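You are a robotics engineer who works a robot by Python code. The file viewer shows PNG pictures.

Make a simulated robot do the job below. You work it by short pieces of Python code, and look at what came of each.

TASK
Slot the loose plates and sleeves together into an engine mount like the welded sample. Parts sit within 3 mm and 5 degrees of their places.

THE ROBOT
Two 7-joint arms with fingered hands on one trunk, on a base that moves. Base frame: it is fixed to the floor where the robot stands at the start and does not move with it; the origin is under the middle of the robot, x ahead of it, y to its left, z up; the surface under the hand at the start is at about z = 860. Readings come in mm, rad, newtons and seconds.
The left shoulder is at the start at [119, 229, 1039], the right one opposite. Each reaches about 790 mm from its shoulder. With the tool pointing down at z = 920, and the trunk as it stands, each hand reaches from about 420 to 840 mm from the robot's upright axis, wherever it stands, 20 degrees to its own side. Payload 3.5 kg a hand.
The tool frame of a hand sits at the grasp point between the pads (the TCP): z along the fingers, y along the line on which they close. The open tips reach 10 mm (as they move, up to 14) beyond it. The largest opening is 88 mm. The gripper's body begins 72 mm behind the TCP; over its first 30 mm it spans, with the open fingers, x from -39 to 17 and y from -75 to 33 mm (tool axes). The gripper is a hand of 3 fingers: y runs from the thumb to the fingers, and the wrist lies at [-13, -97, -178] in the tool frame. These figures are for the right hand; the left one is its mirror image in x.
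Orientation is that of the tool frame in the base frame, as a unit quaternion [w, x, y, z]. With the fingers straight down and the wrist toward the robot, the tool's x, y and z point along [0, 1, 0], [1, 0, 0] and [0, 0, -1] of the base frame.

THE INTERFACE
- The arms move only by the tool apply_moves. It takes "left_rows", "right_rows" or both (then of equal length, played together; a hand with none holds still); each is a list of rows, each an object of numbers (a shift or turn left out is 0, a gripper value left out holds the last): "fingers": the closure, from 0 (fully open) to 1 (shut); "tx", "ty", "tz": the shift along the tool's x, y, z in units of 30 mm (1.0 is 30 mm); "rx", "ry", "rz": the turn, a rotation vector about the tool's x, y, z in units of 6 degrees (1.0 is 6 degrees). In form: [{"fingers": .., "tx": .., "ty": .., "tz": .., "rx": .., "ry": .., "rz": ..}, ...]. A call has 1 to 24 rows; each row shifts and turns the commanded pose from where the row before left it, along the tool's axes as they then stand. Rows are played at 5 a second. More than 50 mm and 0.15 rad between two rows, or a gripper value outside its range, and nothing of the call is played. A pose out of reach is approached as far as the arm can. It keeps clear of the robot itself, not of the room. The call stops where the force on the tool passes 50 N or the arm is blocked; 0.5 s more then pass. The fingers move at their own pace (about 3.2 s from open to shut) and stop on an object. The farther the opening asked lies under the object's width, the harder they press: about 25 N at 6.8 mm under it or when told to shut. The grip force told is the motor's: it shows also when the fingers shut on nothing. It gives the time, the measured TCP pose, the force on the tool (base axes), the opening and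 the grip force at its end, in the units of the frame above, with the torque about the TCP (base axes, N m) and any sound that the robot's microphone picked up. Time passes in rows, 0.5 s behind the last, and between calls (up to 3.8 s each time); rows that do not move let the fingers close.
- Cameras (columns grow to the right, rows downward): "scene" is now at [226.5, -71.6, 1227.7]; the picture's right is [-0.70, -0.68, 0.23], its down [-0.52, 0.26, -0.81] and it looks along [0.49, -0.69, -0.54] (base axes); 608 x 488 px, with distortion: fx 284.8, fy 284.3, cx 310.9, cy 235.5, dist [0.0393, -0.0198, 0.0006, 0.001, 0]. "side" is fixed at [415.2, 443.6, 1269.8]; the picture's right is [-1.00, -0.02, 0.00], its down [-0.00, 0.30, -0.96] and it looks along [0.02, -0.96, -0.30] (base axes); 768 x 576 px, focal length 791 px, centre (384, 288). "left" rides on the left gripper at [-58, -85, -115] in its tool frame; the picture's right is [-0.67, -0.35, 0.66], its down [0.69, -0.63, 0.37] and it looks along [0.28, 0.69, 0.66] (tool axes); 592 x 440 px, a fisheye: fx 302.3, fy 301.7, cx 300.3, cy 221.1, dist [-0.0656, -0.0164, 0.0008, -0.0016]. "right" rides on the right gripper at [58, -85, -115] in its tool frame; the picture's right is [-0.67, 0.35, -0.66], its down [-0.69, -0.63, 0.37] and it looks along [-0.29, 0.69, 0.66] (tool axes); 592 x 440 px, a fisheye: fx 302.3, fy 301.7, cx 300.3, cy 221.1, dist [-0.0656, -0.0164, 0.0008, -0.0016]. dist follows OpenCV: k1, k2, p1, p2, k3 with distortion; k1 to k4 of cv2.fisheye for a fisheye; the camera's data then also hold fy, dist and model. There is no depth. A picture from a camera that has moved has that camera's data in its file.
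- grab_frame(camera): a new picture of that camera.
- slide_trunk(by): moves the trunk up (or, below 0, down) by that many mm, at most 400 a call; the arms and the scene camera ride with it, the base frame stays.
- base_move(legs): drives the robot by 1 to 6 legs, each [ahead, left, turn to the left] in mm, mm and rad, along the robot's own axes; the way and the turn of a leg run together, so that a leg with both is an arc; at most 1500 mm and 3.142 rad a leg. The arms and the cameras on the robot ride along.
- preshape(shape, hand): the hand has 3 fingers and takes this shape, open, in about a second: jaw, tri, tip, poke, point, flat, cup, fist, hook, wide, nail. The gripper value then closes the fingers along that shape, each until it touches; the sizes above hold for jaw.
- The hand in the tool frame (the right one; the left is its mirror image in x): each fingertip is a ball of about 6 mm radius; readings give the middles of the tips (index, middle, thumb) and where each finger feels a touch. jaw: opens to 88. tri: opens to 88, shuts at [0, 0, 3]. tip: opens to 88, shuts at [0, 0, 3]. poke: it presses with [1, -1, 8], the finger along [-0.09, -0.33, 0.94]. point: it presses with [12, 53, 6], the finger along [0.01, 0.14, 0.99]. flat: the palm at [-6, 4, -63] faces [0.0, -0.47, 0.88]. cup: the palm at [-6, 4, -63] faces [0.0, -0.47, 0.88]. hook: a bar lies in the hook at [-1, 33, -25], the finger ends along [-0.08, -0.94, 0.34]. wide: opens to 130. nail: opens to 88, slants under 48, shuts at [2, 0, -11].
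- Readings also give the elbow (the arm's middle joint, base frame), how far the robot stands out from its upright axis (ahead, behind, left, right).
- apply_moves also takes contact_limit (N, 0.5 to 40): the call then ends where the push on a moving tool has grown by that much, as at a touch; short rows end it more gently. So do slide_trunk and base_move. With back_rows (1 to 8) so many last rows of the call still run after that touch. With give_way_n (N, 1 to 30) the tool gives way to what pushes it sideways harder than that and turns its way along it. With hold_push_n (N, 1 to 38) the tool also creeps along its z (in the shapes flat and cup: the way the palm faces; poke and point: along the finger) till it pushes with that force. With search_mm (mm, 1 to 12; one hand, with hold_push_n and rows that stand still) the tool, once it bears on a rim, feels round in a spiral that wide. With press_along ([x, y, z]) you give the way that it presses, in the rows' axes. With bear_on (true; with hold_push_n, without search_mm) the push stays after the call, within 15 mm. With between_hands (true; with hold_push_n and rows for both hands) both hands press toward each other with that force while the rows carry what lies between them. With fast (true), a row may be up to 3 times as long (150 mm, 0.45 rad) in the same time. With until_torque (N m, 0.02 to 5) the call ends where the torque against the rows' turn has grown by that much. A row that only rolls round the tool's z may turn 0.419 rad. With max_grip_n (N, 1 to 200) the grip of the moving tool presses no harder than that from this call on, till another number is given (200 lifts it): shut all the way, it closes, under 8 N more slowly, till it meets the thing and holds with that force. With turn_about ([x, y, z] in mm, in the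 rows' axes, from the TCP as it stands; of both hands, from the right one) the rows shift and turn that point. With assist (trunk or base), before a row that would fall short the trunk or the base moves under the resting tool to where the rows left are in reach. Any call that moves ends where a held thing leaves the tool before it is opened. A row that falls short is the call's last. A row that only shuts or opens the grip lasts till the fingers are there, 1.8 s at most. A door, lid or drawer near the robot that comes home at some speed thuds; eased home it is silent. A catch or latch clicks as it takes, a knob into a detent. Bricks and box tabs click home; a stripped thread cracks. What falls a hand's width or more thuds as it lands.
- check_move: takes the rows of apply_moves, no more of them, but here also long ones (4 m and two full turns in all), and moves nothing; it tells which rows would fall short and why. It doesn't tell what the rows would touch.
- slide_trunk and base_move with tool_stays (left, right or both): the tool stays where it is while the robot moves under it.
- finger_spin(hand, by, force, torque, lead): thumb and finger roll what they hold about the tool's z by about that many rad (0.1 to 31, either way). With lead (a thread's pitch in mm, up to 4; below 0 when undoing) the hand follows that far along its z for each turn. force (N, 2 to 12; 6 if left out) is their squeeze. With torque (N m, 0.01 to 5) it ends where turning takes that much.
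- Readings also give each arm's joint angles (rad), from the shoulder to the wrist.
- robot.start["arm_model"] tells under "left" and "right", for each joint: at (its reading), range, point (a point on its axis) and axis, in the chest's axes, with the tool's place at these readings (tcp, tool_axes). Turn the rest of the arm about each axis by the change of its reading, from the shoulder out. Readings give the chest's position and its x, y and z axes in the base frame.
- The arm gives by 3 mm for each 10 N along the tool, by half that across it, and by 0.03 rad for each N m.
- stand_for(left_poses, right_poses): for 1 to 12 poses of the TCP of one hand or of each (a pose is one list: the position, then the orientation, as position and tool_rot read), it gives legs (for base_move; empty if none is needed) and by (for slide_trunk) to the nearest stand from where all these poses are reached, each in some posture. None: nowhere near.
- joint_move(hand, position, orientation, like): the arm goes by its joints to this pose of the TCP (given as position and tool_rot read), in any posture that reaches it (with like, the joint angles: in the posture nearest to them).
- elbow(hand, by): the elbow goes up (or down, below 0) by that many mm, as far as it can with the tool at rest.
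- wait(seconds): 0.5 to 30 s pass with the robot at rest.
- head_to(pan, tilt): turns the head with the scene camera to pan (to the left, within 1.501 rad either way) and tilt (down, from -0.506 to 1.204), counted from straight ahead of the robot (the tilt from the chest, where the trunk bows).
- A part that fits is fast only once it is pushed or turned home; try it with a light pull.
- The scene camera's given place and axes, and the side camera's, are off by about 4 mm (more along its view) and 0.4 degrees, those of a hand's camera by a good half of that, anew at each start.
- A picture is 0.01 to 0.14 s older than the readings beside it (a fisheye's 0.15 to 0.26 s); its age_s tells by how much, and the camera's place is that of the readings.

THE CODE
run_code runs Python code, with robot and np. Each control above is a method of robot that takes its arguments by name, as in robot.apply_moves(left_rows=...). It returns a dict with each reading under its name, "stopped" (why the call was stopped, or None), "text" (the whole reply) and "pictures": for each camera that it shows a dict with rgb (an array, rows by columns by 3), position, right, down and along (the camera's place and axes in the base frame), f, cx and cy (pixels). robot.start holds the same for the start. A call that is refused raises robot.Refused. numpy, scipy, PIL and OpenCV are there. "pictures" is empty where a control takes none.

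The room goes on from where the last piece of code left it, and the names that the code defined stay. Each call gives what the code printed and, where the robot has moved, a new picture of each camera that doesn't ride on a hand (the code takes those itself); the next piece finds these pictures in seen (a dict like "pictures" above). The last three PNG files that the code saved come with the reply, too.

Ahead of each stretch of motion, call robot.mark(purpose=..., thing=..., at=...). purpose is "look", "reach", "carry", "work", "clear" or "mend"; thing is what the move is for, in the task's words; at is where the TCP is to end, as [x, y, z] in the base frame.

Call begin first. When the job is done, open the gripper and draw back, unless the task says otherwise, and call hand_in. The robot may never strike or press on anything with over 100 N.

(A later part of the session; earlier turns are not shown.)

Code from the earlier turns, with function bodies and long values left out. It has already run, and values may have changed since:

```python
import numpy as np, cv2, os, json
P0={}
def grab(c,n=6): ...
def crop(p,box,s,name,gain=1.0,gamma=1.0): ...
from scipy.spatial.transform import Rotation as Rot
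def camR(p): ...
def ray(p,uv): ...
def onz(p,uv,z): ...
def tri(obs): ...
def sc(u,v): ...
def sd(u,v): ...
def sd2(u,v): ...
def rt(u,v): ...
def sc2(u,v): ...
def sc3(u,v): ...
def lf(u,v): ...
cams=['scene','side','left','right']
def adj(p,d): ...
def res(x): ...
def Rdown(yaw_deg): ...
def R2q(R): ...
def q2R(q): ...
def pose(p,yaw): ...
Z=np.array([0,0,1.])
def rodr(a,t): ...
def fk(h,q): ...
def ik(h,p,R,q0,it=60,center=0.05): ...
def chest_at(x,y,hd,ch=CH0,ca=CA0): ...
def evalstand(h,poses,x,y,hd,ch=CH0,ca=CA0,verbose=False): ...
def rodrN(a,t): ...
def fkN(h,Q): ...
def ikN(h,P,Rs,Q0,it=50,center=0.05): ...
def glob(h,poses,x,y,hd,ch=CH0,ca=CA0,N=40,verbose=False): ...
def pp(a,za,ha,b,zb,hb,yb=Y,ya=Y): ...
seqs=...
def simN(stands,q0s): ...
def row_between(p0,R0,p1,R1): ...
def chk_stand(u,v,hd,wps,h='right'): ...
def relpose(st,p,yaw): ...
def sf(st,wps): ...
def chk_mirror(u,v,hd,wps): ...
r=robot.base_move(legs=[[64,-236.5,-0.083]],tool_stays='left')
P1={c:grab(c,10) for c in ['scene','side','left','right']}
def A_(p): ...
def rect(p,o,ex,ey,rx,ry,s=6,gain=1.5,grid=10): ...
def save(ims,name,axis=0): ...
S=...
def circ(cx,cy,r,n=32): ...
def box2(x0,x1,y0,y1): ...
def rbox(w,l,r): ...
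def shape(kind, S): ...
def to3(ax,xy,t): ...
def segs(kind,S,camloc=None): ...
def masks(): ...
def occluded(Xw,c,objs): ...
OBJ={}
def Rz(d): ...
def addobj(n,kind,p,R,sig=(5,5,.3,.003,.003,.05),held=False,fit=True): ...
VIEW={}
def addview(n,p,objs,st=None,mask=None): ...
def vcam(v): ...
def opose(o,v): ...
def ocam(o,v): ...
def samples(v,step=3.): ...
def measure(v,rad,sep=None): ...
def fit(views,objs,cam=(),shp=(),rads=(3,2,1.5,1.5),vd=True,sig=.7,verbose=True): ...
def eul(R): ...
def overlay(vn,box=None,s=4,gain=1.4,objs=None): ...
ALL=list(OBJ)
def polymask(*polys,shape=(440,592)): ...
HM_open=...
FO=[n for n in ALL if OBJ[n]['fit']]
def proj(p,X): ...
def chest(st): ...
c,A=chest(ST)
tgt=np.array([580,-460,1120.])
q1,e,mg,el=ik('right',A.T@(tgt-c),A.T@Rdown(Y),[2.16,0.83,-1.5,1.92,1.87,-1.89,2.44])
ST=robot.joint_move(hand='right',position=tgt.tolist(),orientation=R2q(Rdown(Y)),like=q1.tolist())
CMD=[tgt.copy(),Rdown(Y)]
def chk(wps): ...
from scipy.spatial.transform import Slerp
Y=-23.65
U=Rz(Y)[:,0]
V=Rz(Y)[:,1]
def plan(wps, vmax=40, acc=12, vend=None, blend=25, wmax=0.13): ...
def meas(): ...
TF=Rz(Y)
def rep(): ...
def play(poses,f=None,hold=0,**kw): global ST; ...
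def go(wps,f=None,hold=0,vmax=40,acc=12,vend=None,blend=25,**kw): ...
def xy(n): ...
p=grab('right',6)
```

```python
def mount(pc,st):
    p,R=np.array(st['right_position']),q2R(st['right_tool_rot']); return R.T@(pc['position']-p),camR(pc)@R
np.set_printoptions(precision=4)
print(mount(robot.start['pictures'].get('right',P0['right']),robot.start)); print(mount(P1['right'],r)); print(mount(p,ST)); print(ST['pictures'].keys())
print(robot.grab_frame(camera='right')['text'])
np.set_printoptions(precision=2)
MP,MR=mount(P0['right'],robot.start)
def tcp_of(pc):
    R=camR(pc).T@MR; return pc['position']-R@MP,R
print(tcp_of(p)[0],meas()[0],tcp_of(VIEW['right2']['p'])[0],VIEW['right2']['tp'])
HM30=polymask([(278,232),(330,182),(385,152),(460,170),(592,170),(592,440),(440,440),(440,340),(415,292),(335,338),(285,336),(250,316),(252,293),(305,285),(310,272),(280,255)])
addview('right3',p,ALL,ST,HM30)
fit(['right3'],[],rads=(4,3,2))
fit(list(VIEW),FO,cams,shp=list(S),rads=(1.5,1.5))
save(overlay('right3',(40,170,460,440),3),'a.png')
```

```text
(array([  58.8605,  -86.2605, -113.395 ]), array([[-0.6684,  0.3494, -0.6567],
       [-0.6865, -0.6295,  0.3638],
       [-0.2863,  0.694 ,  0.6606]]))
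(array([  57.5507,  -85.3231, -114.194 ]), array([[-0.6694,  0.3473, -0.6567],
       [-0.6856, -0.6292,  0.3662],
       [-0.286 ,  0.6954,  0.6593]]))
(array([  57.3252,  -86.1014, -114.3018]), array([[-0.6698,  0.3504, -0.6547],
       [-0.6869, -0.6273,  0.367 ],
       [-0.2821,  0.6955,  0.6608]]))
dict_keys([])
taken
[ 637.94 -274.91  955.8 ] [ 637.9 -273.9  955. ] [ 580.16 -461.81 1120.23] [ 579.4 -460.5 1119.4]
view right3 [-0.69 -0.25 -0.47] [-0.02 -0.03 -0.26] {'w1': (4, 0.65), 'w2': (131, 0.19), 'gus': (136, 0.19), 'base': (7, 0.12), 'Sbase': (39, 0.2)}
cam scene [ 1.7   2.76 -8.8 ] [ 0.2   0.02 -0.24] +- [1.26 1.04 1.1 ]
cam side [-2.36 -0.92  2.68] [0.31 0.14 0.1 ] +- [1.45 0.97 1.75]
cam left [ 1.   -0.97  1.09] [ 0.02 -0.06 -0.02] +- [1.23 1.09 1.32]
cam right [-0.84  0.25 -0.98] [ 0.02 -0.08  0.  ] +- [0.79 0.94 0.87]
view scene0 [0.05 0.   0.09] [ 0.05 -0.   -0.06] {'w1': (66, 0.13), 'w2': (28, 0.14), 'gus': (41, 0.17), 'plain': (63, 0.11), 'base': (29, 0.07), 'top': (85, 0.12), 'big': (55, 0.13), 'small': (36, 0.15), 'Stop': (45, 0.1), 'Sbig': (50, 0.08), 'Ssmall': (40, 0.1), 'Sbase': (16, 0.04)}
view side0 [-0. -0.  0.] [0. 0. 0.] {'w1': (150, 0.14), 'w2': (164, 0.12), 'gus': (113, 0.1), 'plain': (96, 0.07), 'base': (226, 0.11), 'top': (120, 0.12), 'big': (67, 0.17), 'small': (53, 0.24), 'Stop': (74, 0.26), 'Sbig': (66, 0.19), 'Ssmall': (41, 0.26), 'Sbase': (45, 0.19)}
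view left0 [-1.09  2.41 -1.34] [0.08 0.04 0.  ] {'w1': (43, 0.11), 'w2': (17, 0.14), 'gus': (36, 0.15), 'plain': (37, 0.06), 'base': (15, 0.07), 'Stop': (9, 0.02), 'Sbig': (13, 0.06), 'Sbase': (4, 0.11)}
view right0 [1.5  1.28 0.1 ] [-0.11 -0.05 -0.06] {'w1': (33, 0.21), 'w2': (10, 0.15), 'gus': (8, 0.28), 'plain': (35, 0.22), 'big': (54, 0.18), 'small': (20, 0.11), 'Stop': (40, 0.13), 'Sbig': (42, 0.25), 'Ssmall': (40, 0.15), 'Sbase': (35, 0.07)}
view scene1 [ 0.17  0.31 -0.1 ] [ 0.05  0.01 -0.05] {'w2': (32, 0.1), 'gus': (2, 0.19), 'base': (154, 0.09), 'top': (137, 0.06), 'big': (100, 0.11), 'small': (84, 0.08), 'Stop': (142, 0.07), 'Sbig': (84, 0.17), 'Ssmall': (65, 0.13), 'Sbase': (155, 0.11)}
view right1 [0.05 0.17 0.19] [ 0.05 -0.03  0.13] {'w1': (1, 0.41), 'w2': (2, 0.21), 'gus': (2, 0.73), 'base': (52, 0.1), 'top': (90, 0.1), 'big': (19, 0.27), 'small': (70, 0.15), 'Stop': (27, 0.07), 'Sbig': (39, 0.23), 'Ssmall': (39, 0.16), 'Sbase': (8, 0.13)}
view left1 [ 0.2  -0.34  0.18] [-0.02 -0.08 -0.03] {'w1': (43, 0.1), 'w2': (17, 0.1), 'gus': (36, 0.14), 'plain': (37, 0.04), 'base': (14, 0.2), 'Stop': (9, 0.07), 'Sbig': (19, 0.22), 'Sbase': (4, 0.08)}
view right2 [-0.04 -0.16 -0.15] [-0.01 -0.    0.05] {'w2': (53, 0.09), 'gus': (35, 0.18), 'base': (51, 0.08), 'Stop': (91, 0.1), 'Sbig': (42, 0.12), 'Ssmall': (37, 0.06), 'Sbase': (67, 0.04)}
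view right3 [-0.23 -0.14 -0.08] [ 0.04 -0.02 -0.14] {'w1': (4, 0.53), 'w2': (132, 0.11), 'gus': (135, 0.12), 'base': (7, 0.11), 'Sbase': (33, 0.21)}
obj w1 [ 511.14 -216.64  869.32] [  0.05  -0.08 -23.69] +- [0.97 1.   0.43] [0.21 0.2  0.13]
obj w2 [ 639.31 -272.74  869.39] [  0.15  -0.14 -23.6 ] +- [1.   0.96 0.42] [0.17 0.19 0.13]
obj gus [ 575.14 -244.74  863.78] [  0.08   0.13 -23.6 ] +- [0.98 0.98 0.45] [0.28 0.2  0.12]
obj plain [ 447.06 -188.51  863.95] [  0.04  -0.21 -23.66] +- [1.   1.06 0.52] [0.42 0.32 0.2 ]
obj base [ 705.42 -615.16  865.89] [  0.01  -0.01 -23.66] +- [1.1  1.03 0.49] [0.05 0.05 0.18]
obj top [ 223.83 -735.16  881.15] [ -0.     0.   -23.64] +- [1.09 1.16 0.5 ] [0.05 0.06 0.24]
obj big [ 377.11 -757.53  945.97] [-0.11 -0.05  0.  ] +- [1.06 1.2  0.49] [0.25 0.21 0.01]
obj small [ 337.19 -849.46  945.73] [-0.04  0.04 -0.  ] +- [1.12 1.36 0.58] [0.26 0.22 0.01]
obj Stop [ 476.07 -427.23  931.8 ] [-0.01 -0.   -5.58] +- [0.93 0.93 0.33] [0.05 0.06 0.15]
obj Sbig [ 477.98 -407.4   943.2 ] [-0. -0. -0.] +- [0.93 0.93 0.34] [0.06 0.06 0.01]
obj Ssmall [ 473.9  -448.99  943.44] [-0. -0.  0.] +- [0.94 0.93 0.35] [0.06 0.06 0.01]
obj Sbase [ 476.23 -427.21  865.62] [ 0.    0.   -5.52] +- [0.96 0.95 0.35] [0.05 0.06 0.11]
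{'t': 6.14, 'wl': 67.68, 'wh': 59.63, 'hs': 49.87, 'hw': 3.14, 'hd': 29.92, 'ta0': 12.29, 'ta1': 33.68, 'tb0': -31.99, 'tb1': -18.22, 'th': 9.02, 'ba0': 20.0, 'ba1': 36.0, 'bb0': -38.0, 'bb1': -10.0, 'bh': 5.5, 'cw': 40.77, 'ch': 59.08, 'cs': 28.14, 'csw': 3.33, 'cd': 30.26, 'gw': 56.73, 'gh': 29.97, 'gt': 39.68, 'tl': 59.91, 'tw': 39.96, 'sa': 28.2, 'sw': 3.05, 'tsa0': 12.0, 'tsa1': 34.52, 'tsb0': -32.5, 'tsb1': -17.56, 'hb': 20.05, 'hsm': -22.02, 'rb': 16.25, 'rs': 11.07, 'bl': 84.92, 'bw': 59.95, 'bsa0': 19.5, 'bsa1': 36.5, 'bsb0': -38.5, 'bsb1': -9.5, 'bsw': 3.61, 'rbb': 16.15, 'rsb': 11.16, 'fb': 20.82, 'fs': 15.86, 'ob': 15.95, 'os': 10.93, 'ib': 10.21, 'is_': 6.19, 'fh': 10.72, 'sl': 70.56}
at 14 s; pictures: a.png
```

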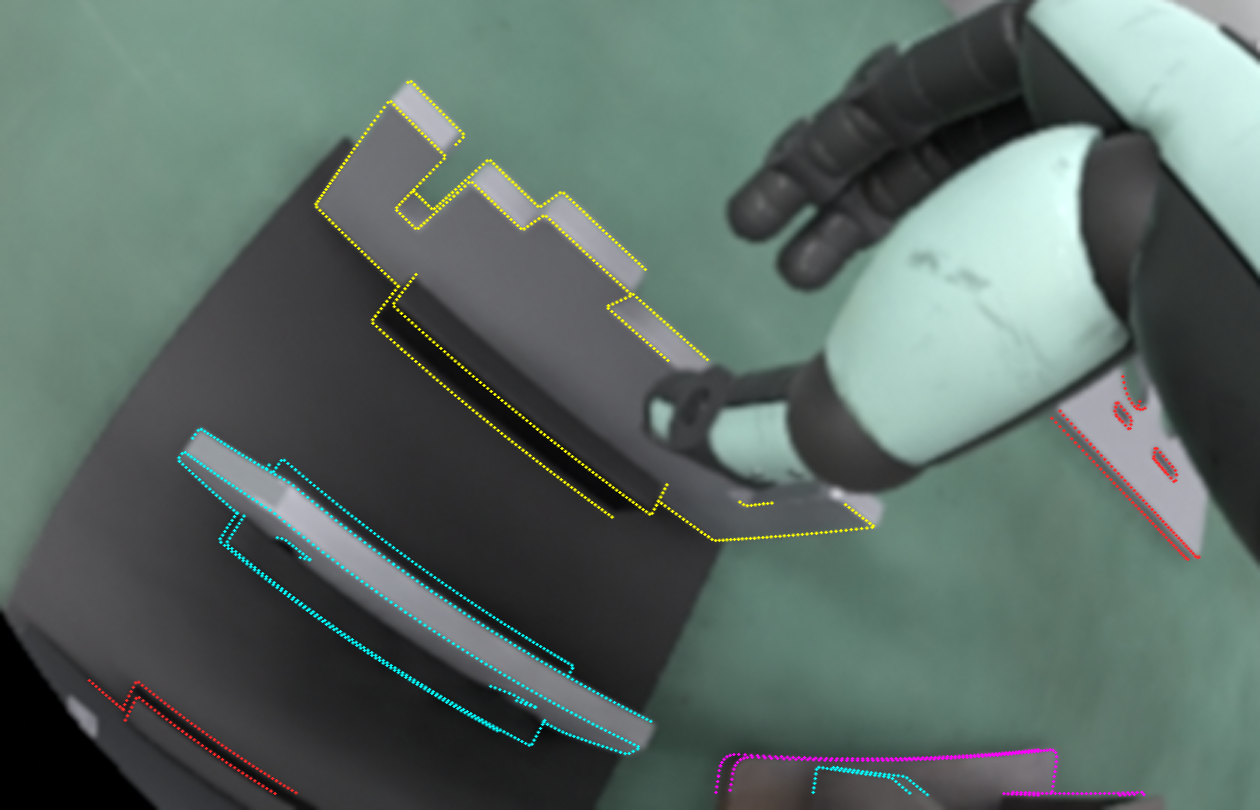

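```python
ms=[mount(P1['right'],r),mount(VIEW['right2']['p'],dict(right_position=VIEW['right2']['tp'],right_tool_rot=R2q(VIEW['right2']['tR']))),mount(p,ST),mount(P0['right'],robot.start)]
MP=np.array([57.8,-85.4,-114.6]); u_,s_,vt_=np.linalg.svd(sum(m[1] for m in ms)); MR=u_@vt_
ps=grab('side',6); pl_=grab('left',6)
tp_,tR_=tcp_of(p); print(tp_,(tp_-CMD[0])@TF)
def draw(pc,box,s,Pw,gain=1.6):
    im=np.ascontiguousarray(crop(pc,box,s,None,gain))
    for u in proj(A_(pc),Pw): cv2.circle(im,tuple(((u-box[:2])*s).astype(int).tolist()),3,(255,0,0),-1)
    return im
G=[tp_+tR_@np.array([x,0,z]) for x in(-25,0,25) for z in range(0,-70,-10)]
save(draw(ps,(100,230,280,420),6,G),'a.png')
save(draw(pl_,(380,0,592,200),5,G),'b.png')
```

```text
[ 637.38 -273.73  954.6 ] [-1.5  -2.07 -0.4 ]
at 14 s; pictures: a.png, b.png
```

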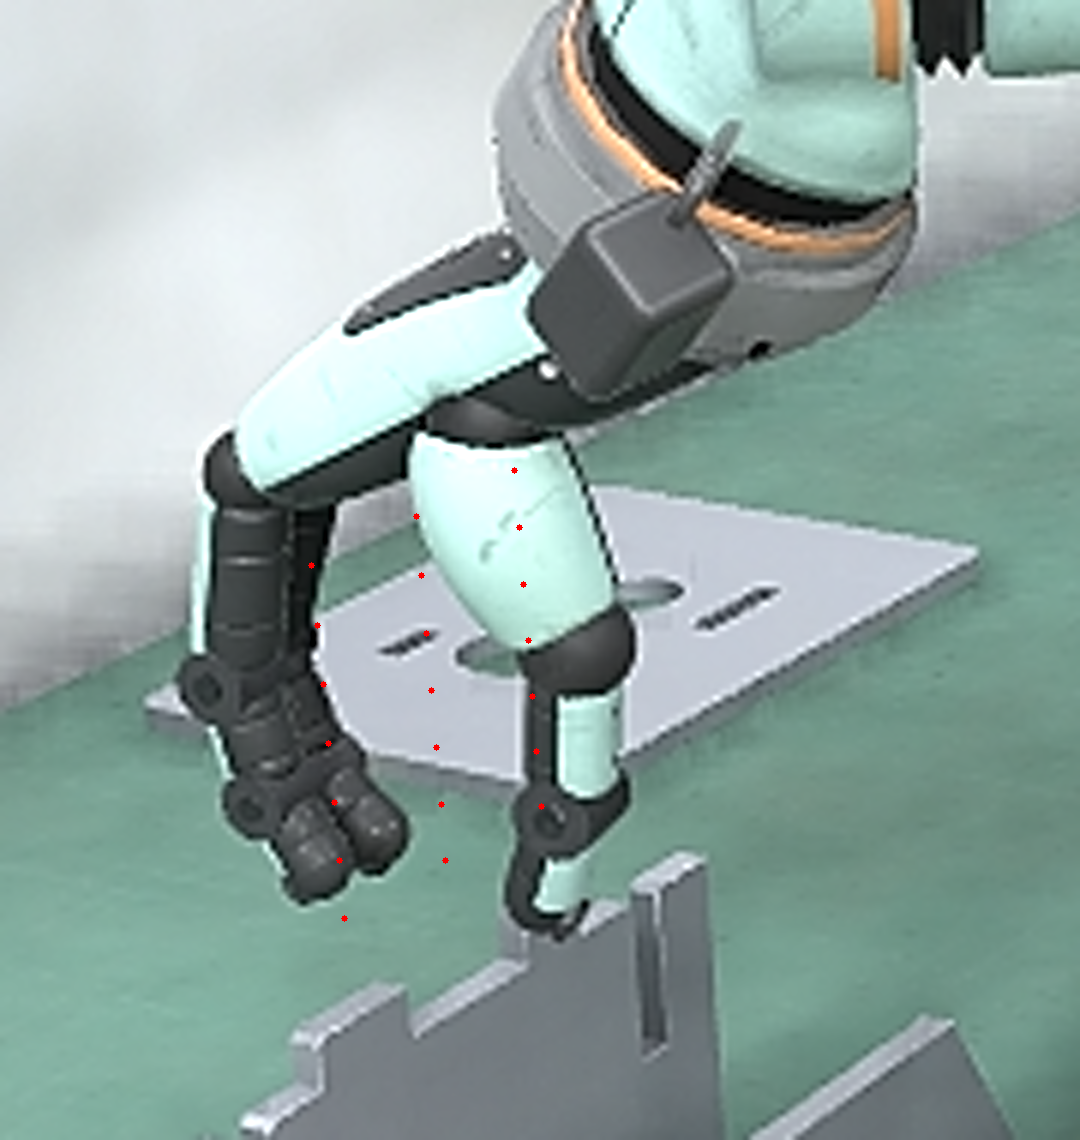

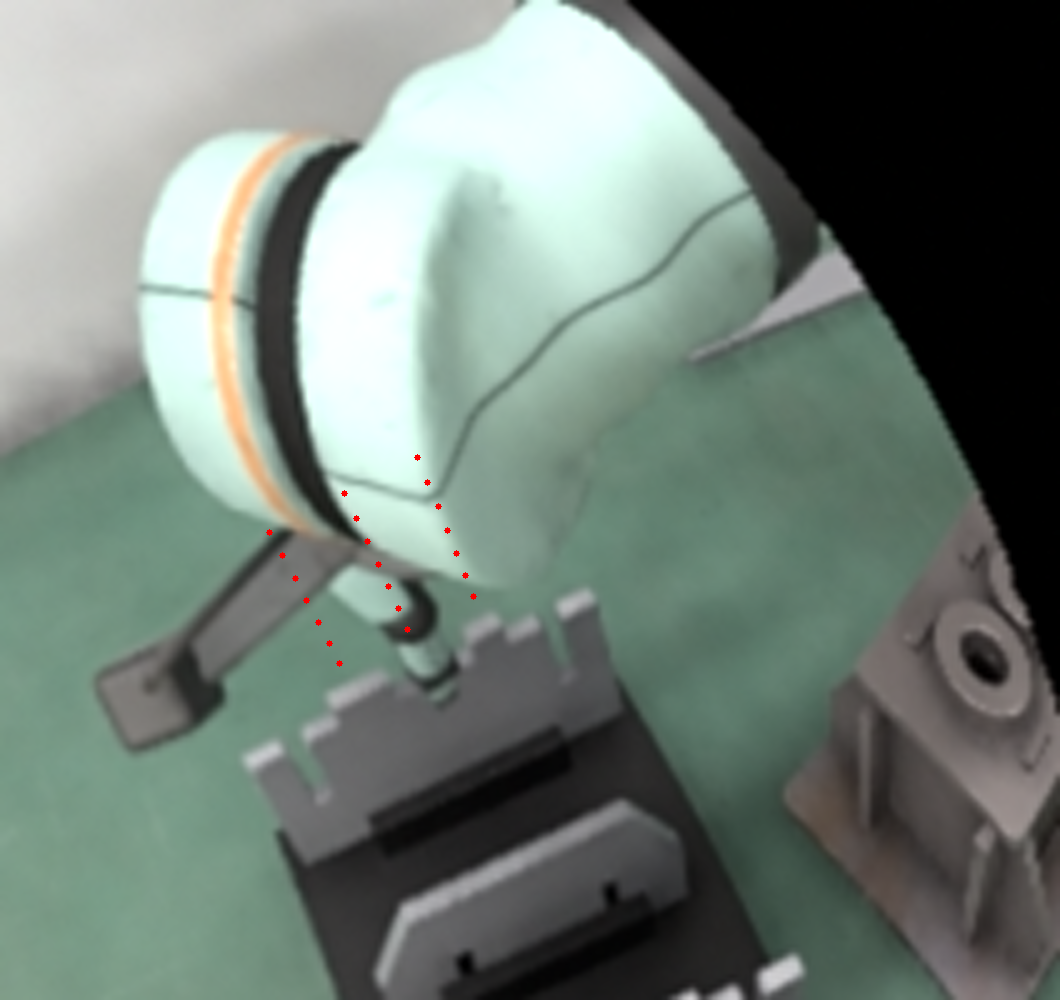

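```python
def sync(n=1):
    global PC
    PC=grab('right',n); p,R=tcp_of(PC)
    print('  cam-tcp',p,'err',(p-CMD[0])@TF,np.degrees(Rot.from_matrix(R@CMD[1].T).as_rotvec())@TF)
    CMD[:]=[p,R]; ms.append(mount(PC,ST)); return PC
sync()
go([(xy('w2')+907*Z+0.5*V,Y)],f=0.78,vmax=20,acc=8,vend=5)
sync()
```

```text
cam-tcp [ 637.38 -273.73  954.6 ] err [-1.5  -2.07 -0.4 ] [0.01 0.06 0.23]
t 15.7 stop None | pos [ 643.1 -270.1  907.2] err(u,v,z) [2.41 3.44 0.2 ] rot [-0.1   0.06 -0.43] F [ 0.12 -0.27 -0.2 ] T [ 0.   -0.01 -0.02] gap 18.3 0.0
    right_fingertips: [[4.8, 14.6, 3.3], [-8.7, 16.6, 4.3], [-0.5, -16.1, 3.5]] | right_joint angles: [2.201, 0.592, -1.555, 1.578, 1.881, -1.852, 2.395] | right_elbow: [445.8, -511.4, 1128.9] | right joints allow a turn about the tool's z of: [0.873, -2.793]
  cam-tcp [ 640.58 -271.72  907.22] err [0.75 0.94 0.22] [-0.17  0.17 -0.47]
at 16 s; pictures: scene, side
```

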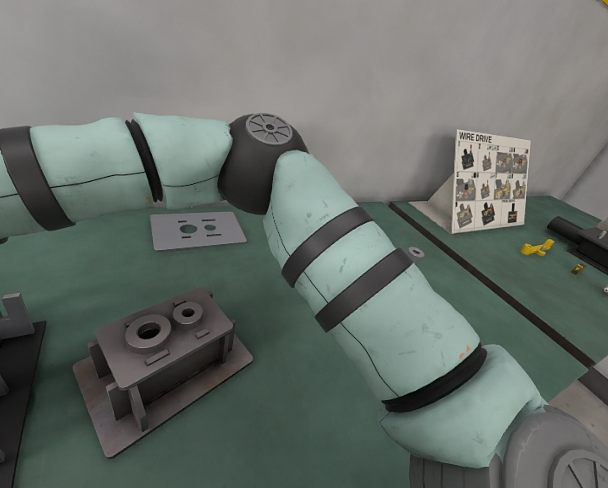

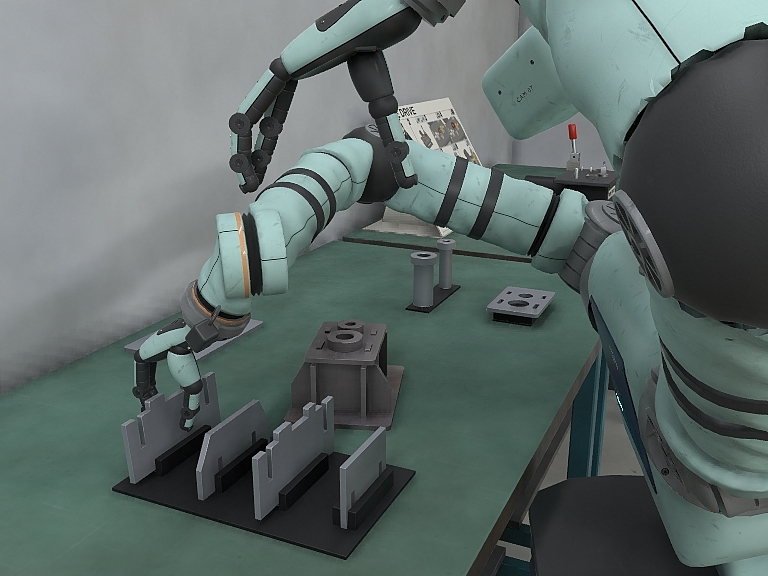

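```python
print(ST['text'])
p=sync(6); ps=grab('side',6)
import copy
def clone(a,b,**kw):
    o=OBJ[a]; addobj(b,o['kind'],o['p'],o['R'],**kw)
clone('w2','w2b',sig=(5,5,2,.1,.05,.05))
objs=[n for n in ALL if n!='w2']+['w2b']
HM18=polymask([(268,240),(330,182),(385,152),(460,170),(592,170),(592,440),(440,440),(440,340),(415,292),(335,335),(285,330),(250,310),(252,283),(300,280),(268,265)])
addview('right4',p,objs,ST,HM18); addview('side4',ps,objs,ST,polymask([(130,345),(205,345),(202,432),(178,432),(150,405),(130,405)],[(120,280),(290,200),(290,350),(120,360)],shape=(576,768)))
fit(['right4','side4'],['w2b'],rads=(8,6,4,3,2,1.5))
save(overlay('right4',(40,120,460,440),3),'a.png')
save([overlay('side4',(100,300,250,500),5),crop(ps,(100,300,250,500),5,None,1.6)],'b.png',1)
```

```text
time_s: 15.7
left_position: [462.8, -68.2, 1184.5]
left_tool_rot: [0.001, 0.706, 0.708, -0.002]
left_wrist_force: [-0.4, 0.0, 0.0]
left_ft_torque: [-0.01, 0.0, -0.03]
left_finger_gap: 87.8
left_grip_force: 0.2
left_shape: jaw
left_fingertips: [[-4.4, 49.2, 2.4], [9.2, 49.6, 3.2], [-1.1, -50.4, 1.2]]
left_joint angles: [2.974, 1.506, -1.573, 1.986, -1.972, 2.225, -2.772]
left_elbow: [293.7, 185.3, 1227.6]
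right_position: [643.1, -270.1, 907.2]
right_tool_rot: [0.0, 0.839, 0.544, -0.001]
right_wrist_force: [0.0, -0.3, -0.2]
right_ft_torque: [0.0, -0.01, -0.02]
right_finger_gap: 18.3
right_grip_force: 0.0
right_shape: jaw
right_fingertips: [[4.8, 14.6, 3.3], [-8.7, 16.6, 4.3], [-0.5, -16.1, 3.5]]
right_joint angles: [2.201, 0.592, -1.555, 1.578, 1.881, -1.852, 2.395]
right_elbow: [445.8, -511.4, 1128.9]
right joints allow a turn about the tool's z of: [0.873, -2.793]
trunk travel left (down, up): [-106.0, 349.0]
robot x, y, heading: [51.1, -246.5, -0.081]
stands out: [633.0, 250.0, 514.0, 307.0]
chest position: [122.7, -248.0, 1015.4]
chest axes: [[0.9449, -0.0762, -0.3184], [0.08, 0.9968, -0.001], [0.3174, -0.0245, 0.948]]
head pan, tilt: [-0.829, 0.365]
  cam-tcp [ 640.58 -271.72  907.22] err [0. 0. 0.] [0. 0. 0.]
view right4 [ 0.19 -0.2   0.17] [-0.05  0.01 -0.02] {'gus': (129, 0.11), 'Sbase': (6, 0.26), 'w2b': (160, 0.19)}
view side4 [-0.  0. -0.] [ 0.  0. -0.] {'w1': (150, 0.14), 'gus': (113, 0.11), 'plain': (95, 0.07), 'base': (2, 0.28), 'top': (120, 0.12), 'big': (68, 0.19), 'small': (52, 0.22), 'Stop': (74, 0.33), 'Sbig': (66, 0.24), 'Ssmall': (41, 0.27), 'Sbase': (44, 0.2), 'w2b': (124, 0.12)}
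obj w2b [ 639.04 -272.38  869.65] [  0.18   3.96 -23.45] +- [0.11 0.22 0.21] [0.14 0.15 0.09]
at 16 s; pictures: a.png, b.png
```

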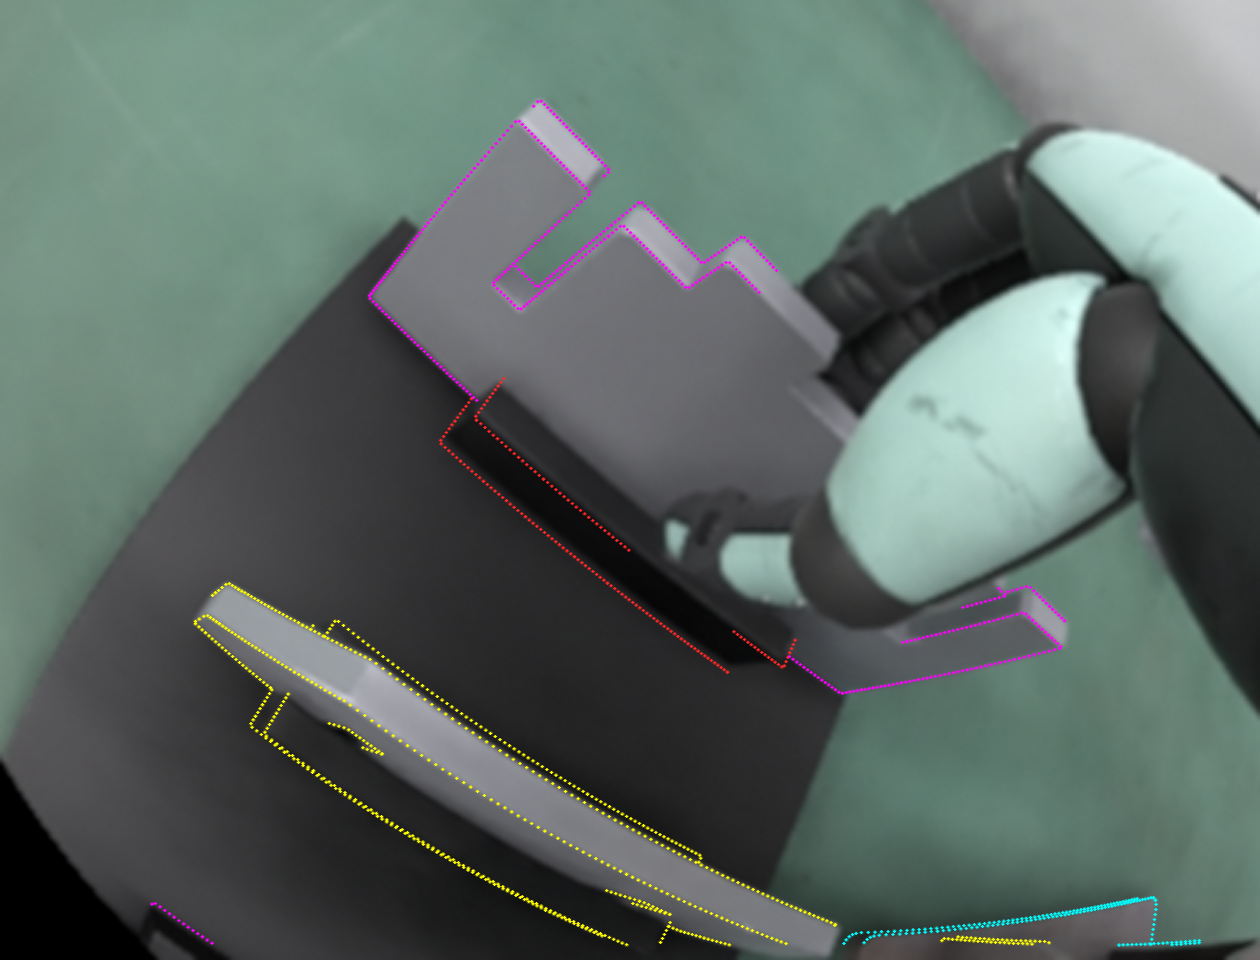

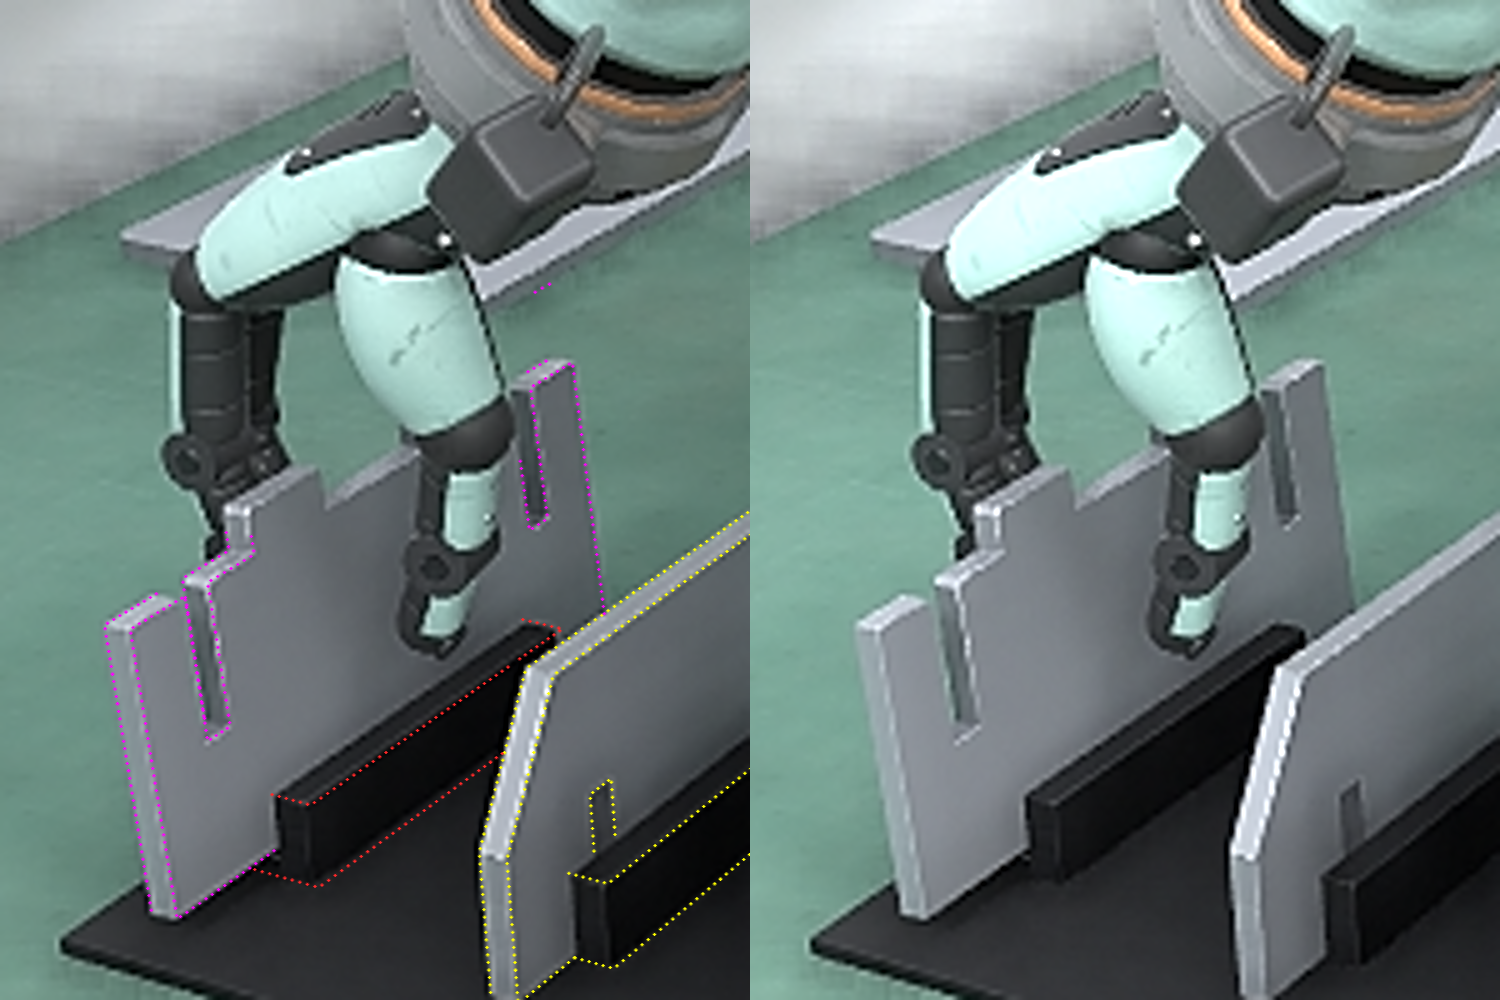

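```python
cr,cs_=vcam(VIEW['right4']),vcam(VIEW['side4']); tp_,tR_=tcp_of(p); o=OBJ['w2b']
for n,a,b in [('mcp',(858,560),(465,425)),('ip',(712,525),(433,567)),('tip',(690,535),(430,628)),('meta',(980,420),(422,325)),('cmc',(1130,370),(405,245))]:
    X,e=tri([(cr,(40+a[0]/3,120+a[1]/3)),(cs_,(100+b[0]/5,300+b[1]/5))]); print(n,(X-tp_)@tR_,(X-o['p'])@o['R'],e)
print(o['p']+o['R']@[0,0,35]-tp_,(o['p']+o['R']@[0,0,35]-tp_)@TF)
save(crop(P0['side'],(215,0,445,205),5,None,1.6),'a.png')
```

```text
mcp [  3.88 -31.21 -43.46] [-35.41   5.83  78.83] [0.7, 0.7]
ip [  6.67 -21.54 -12.53] [-23.69   8.33  48.6 ] [0.2, 0.2]
tip [  0.6  -14.48   5.16] [-15.55   2.06  31.44] [0.0, 0.0]
meta [ 16.42 -31.94 -69.85] [-37.74  18.54 105.05] [0.7, 0.7]
cmc [ 11.51 -25.98 -82.75] [-32.7   13.64 118.35] [0.0, 0.0]
[ 0.64 -1.72 -2.65] [ 1.27 -1.32 -2.65]
at 16 s; pictures: a.png
```

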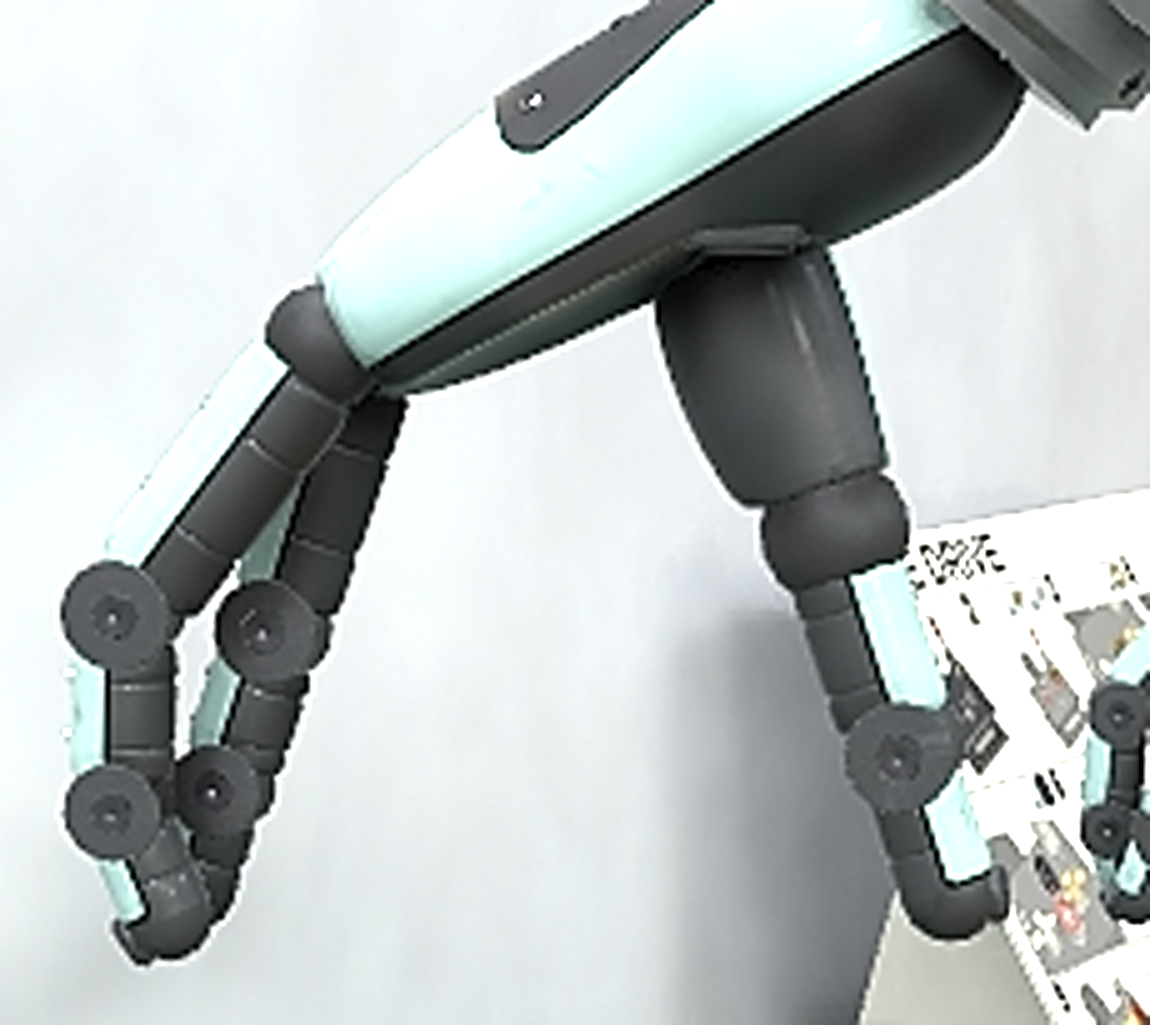

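```python
play([(CMD[0]-0.9*U,Rdown(-23.6))],f=1.0,hold=6)
p=sync(6); ps=grab('side',6)
HMc=polymask([(285,235),(330,182),(385,152),(460,170),(592,170),(592,440),(440,440),(440,340),(415,292),(335,335),(285,325),(255,300),(258,272),(305,272),(320,250)])
SM=VIEW['side4']['mask']; del VIEW['right4'],VIEW['side4']
addview('r',p,objs,ST,HMc); addview('s',ps,objs,ST,SM)
fit(['r','s'],['w2b'],rads=(8,6,4,3,2,1.5))
save(overlay('r',(40,120,460,440),3),'a.png')
```

```text
t 17.4 stop None | pos [ 640.5 -270.8  906.9] err(u,v,z) [ 0.46  0.82 -0.32] rot [ 0.29 -0.19  0.19] F [0.65 0.5  0.4 ] T [ 0.01 -0.05  0.07] gap 0.1 24.6
    right_mean force: [0.18, 0.07, 0.09] | right_fingertips: [[5.3, 4.4, 2.8], [-12.1, 5.7, 3.8], [0.0, -6.6, 2.4]] | right_touch: [[4.3, 2.5, 3.2], [-12.0, 1.7, 4.0], [0.0, -3.5, 2.9]] | right_joint angles: [2.197, 0.597, -1.552, 1.592, 1.868, -1.843, 2.396] | right_elbow: [444.9, -512.3, 1128.9] | right joints allow a turn about the tool's z of: [0.873, -2.793]
  cam-tcp [ 640.67 -270.62  905.96] err [ 0.54  1.05 -1.26] [ 0.29 -0.1   0.08]
view r [-0.    0.2   0.35] [ 0.09 -0.    0.01] {'gus': (131, 0.15), 'Sbase': (6, 0.2), 'w2b': (173, 0.18)}
view s [-0.  0. -0.] [ 0.  0. -0.] {'w1': (150, 0.14), 'gus': (113, 0.1), 'plain': (95, 0.07), 'base': (2, 0.26), 'top': (120, 0.12), 'big': (68, 0.18), 'small': (52, 0.21), 'Stop': (74, 0.33), 'Sbig': (66, 0.23), 'Ssmall': (41, 0.26), 'Sbase': (44, 0.2), 'w2b': (125, 0.14)}
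obj w2b [ 639.16 -272.7   869.56] [  0.2    1.   -24.13] +- [0.11 0.22 0.21] [0.13 0.14 0.09]
at 17 s; pictures: scene, side, a.png
```

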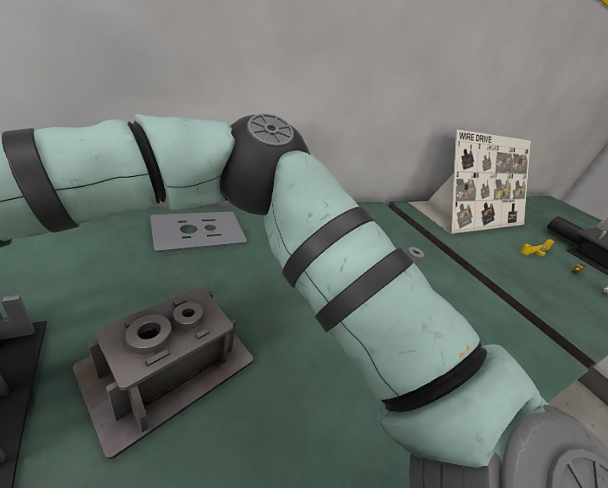

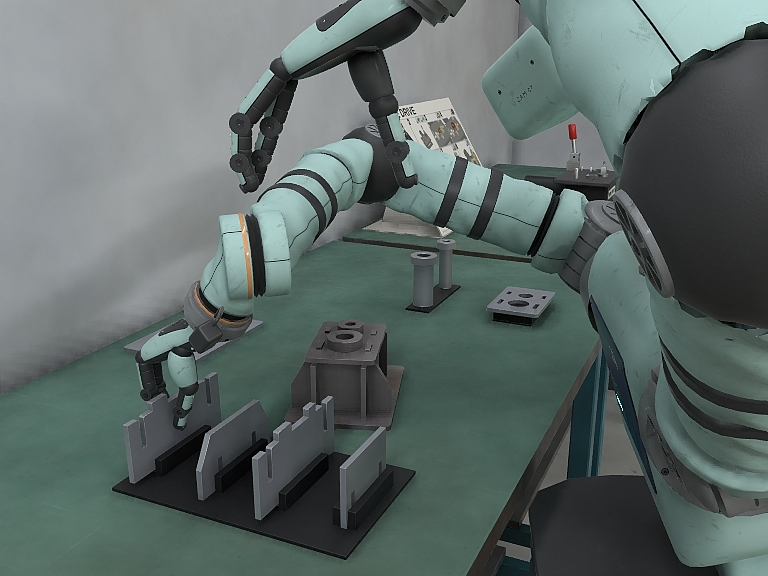

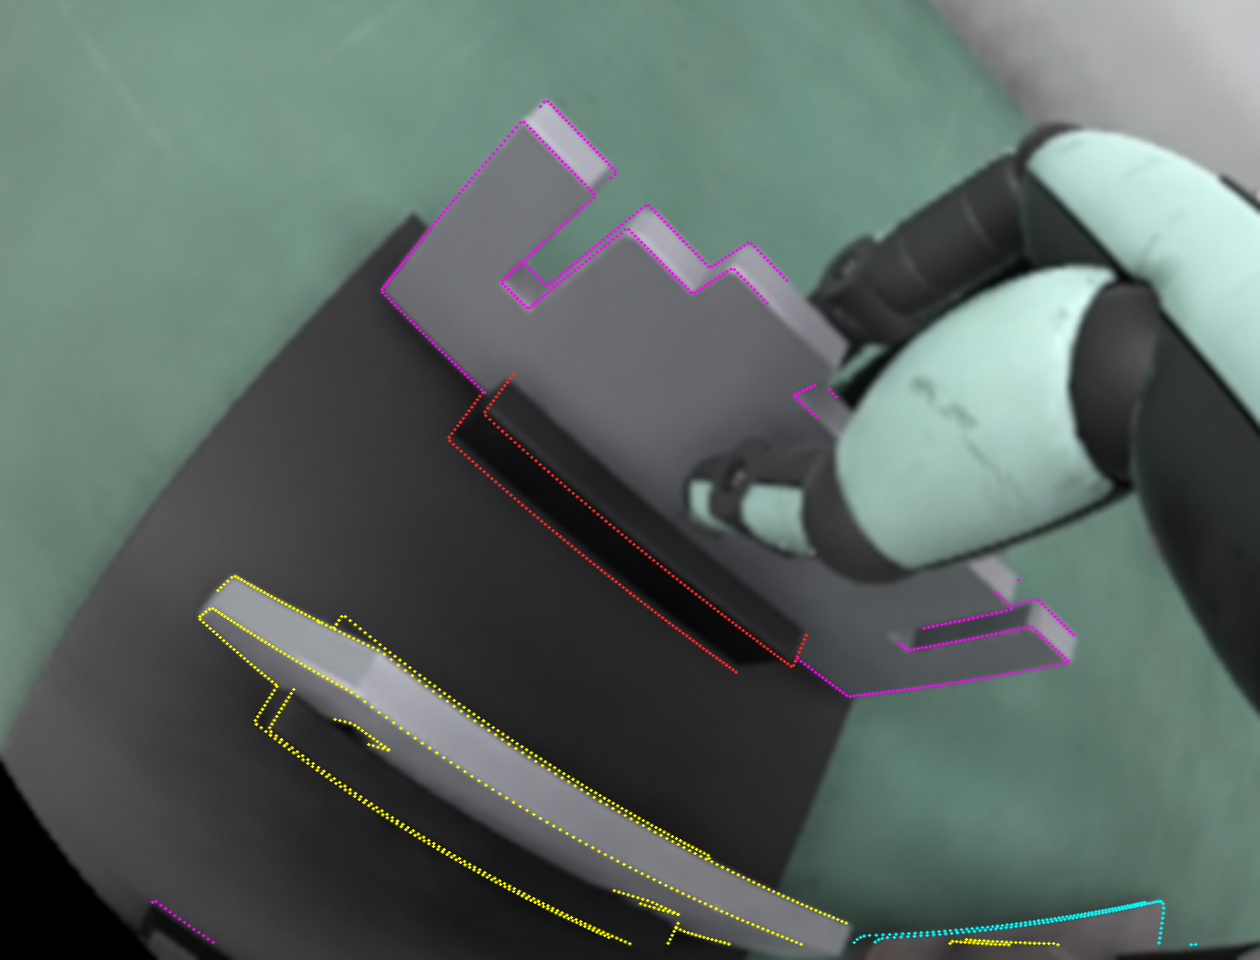

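```python
def look(n=6):
    global PC,TCP
    PC=grab('right',n); TCP=tcp_of(PC)
    print('  cam-tcp',TCP[0],'err',(TCP[0]-CMD[0])@TF,np.degrees(Rot.from_matrix(TCP[1]@CMD[1].T).as_rotvec())@TF); ms.append(mount(PC,ST)); return PC
def view(n,pc,objs,mask):
    addview(n,pc,objs,None,mask); VIEW[n]['tp'],VIEW[n]['tR']=TCP
def hold(name,src):
    o=OBJ[src]; addobj(name,o['kind'],TCP[1].T@(o['p']-TCP[0]),TCP[1].T@o['R'],(5,5,5,.1,.1,.1),held=True)
def tcp_for(name,p,R):
    o=OBJ[name]; Rt=R@o['R'].T; return p-Rt@o['p'],Rt
def onbase(a,b,z,yaw=0):
    o=OBJ['base']; Rb=Rz(eul(o['R'])[2]); return o['p']+Rb@np.array([a,b,z],float),Rb@Rz(yaw)
CMD[:]=[np.array([640.89,-270.63,907.4]),Rot.from_rotvec(TF@np.radians([.16,-.23,.29])).as_matrix()@Rdown(Y)]
look(1); hold('H','w2b'); del VIEW['r'],VIEW['s']
pt,Rt=tcp_for('H',*onbase(28.15,0,0)); print(pt)
robot.mark(purpose='carry',thing='far side plate to the base plate',at=pt.tolist())
go([(CMD[0]+28*Z,CMD[1])],vmax=12,acc=5,vend=10) if False else None
ps1=[(CMD[0]+d*Z,CMD[1]) for d in (4,12,24)]
c0=list(CMD); CMD[:]=list(ps1[-1]); ps2=plan([(c0[0]+55*Z,c0[1]),(pt+55*Z,Rt),(pt+20*Z,Rt)],vmax=36,acc=14,vend=6,blend=30); CMD[:]=c0
play(ps1+ps2,hold=3)
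p=look(); ps=grab('side',6); pn=grab('scene',6)
save(crop(p,(40,100,500,440),3,None,1.4),'a.png')
```

```text
cam-tcp [ 640.67 -270.62  905.96] err [-0.21 -0.08 -1.44] [ 0.13  0.13 -0.16]
[ 732.16 -624.    902.29]
t 22.7 stop None | pos [ 733.2 -622.8  922.9] err(u,v,z) [0.47 1.51 0.61] rot [-0.02  0.37 -0.04] F [-0.92  0.36  0.6 ] T [-0.03  0.01 -0.05] gap 0.1 2.8
    right_mean force: [-0.16, -0.09, 0.19] | right_fingertips: [[6.3, 3.1, 3.8], [-8.7, 1.4, 2.7], [-0.7, -4.7, 1.4]] | right_joint angles: [1.845, 1.243, -1.328, 1.386, 1.644, -1.447, 1.379] | right_elbow: [366.2, -702.4, 1080.2] | right joints allow a turn about the tool's z of: [1.396, -1.396]
  cam-tcp [ 733.08 -622.26  923.63] err [0.15 1.96 1.34] [-0.19  0.36  0.04]
at 23 s; pictures: scene, side, a.png
```

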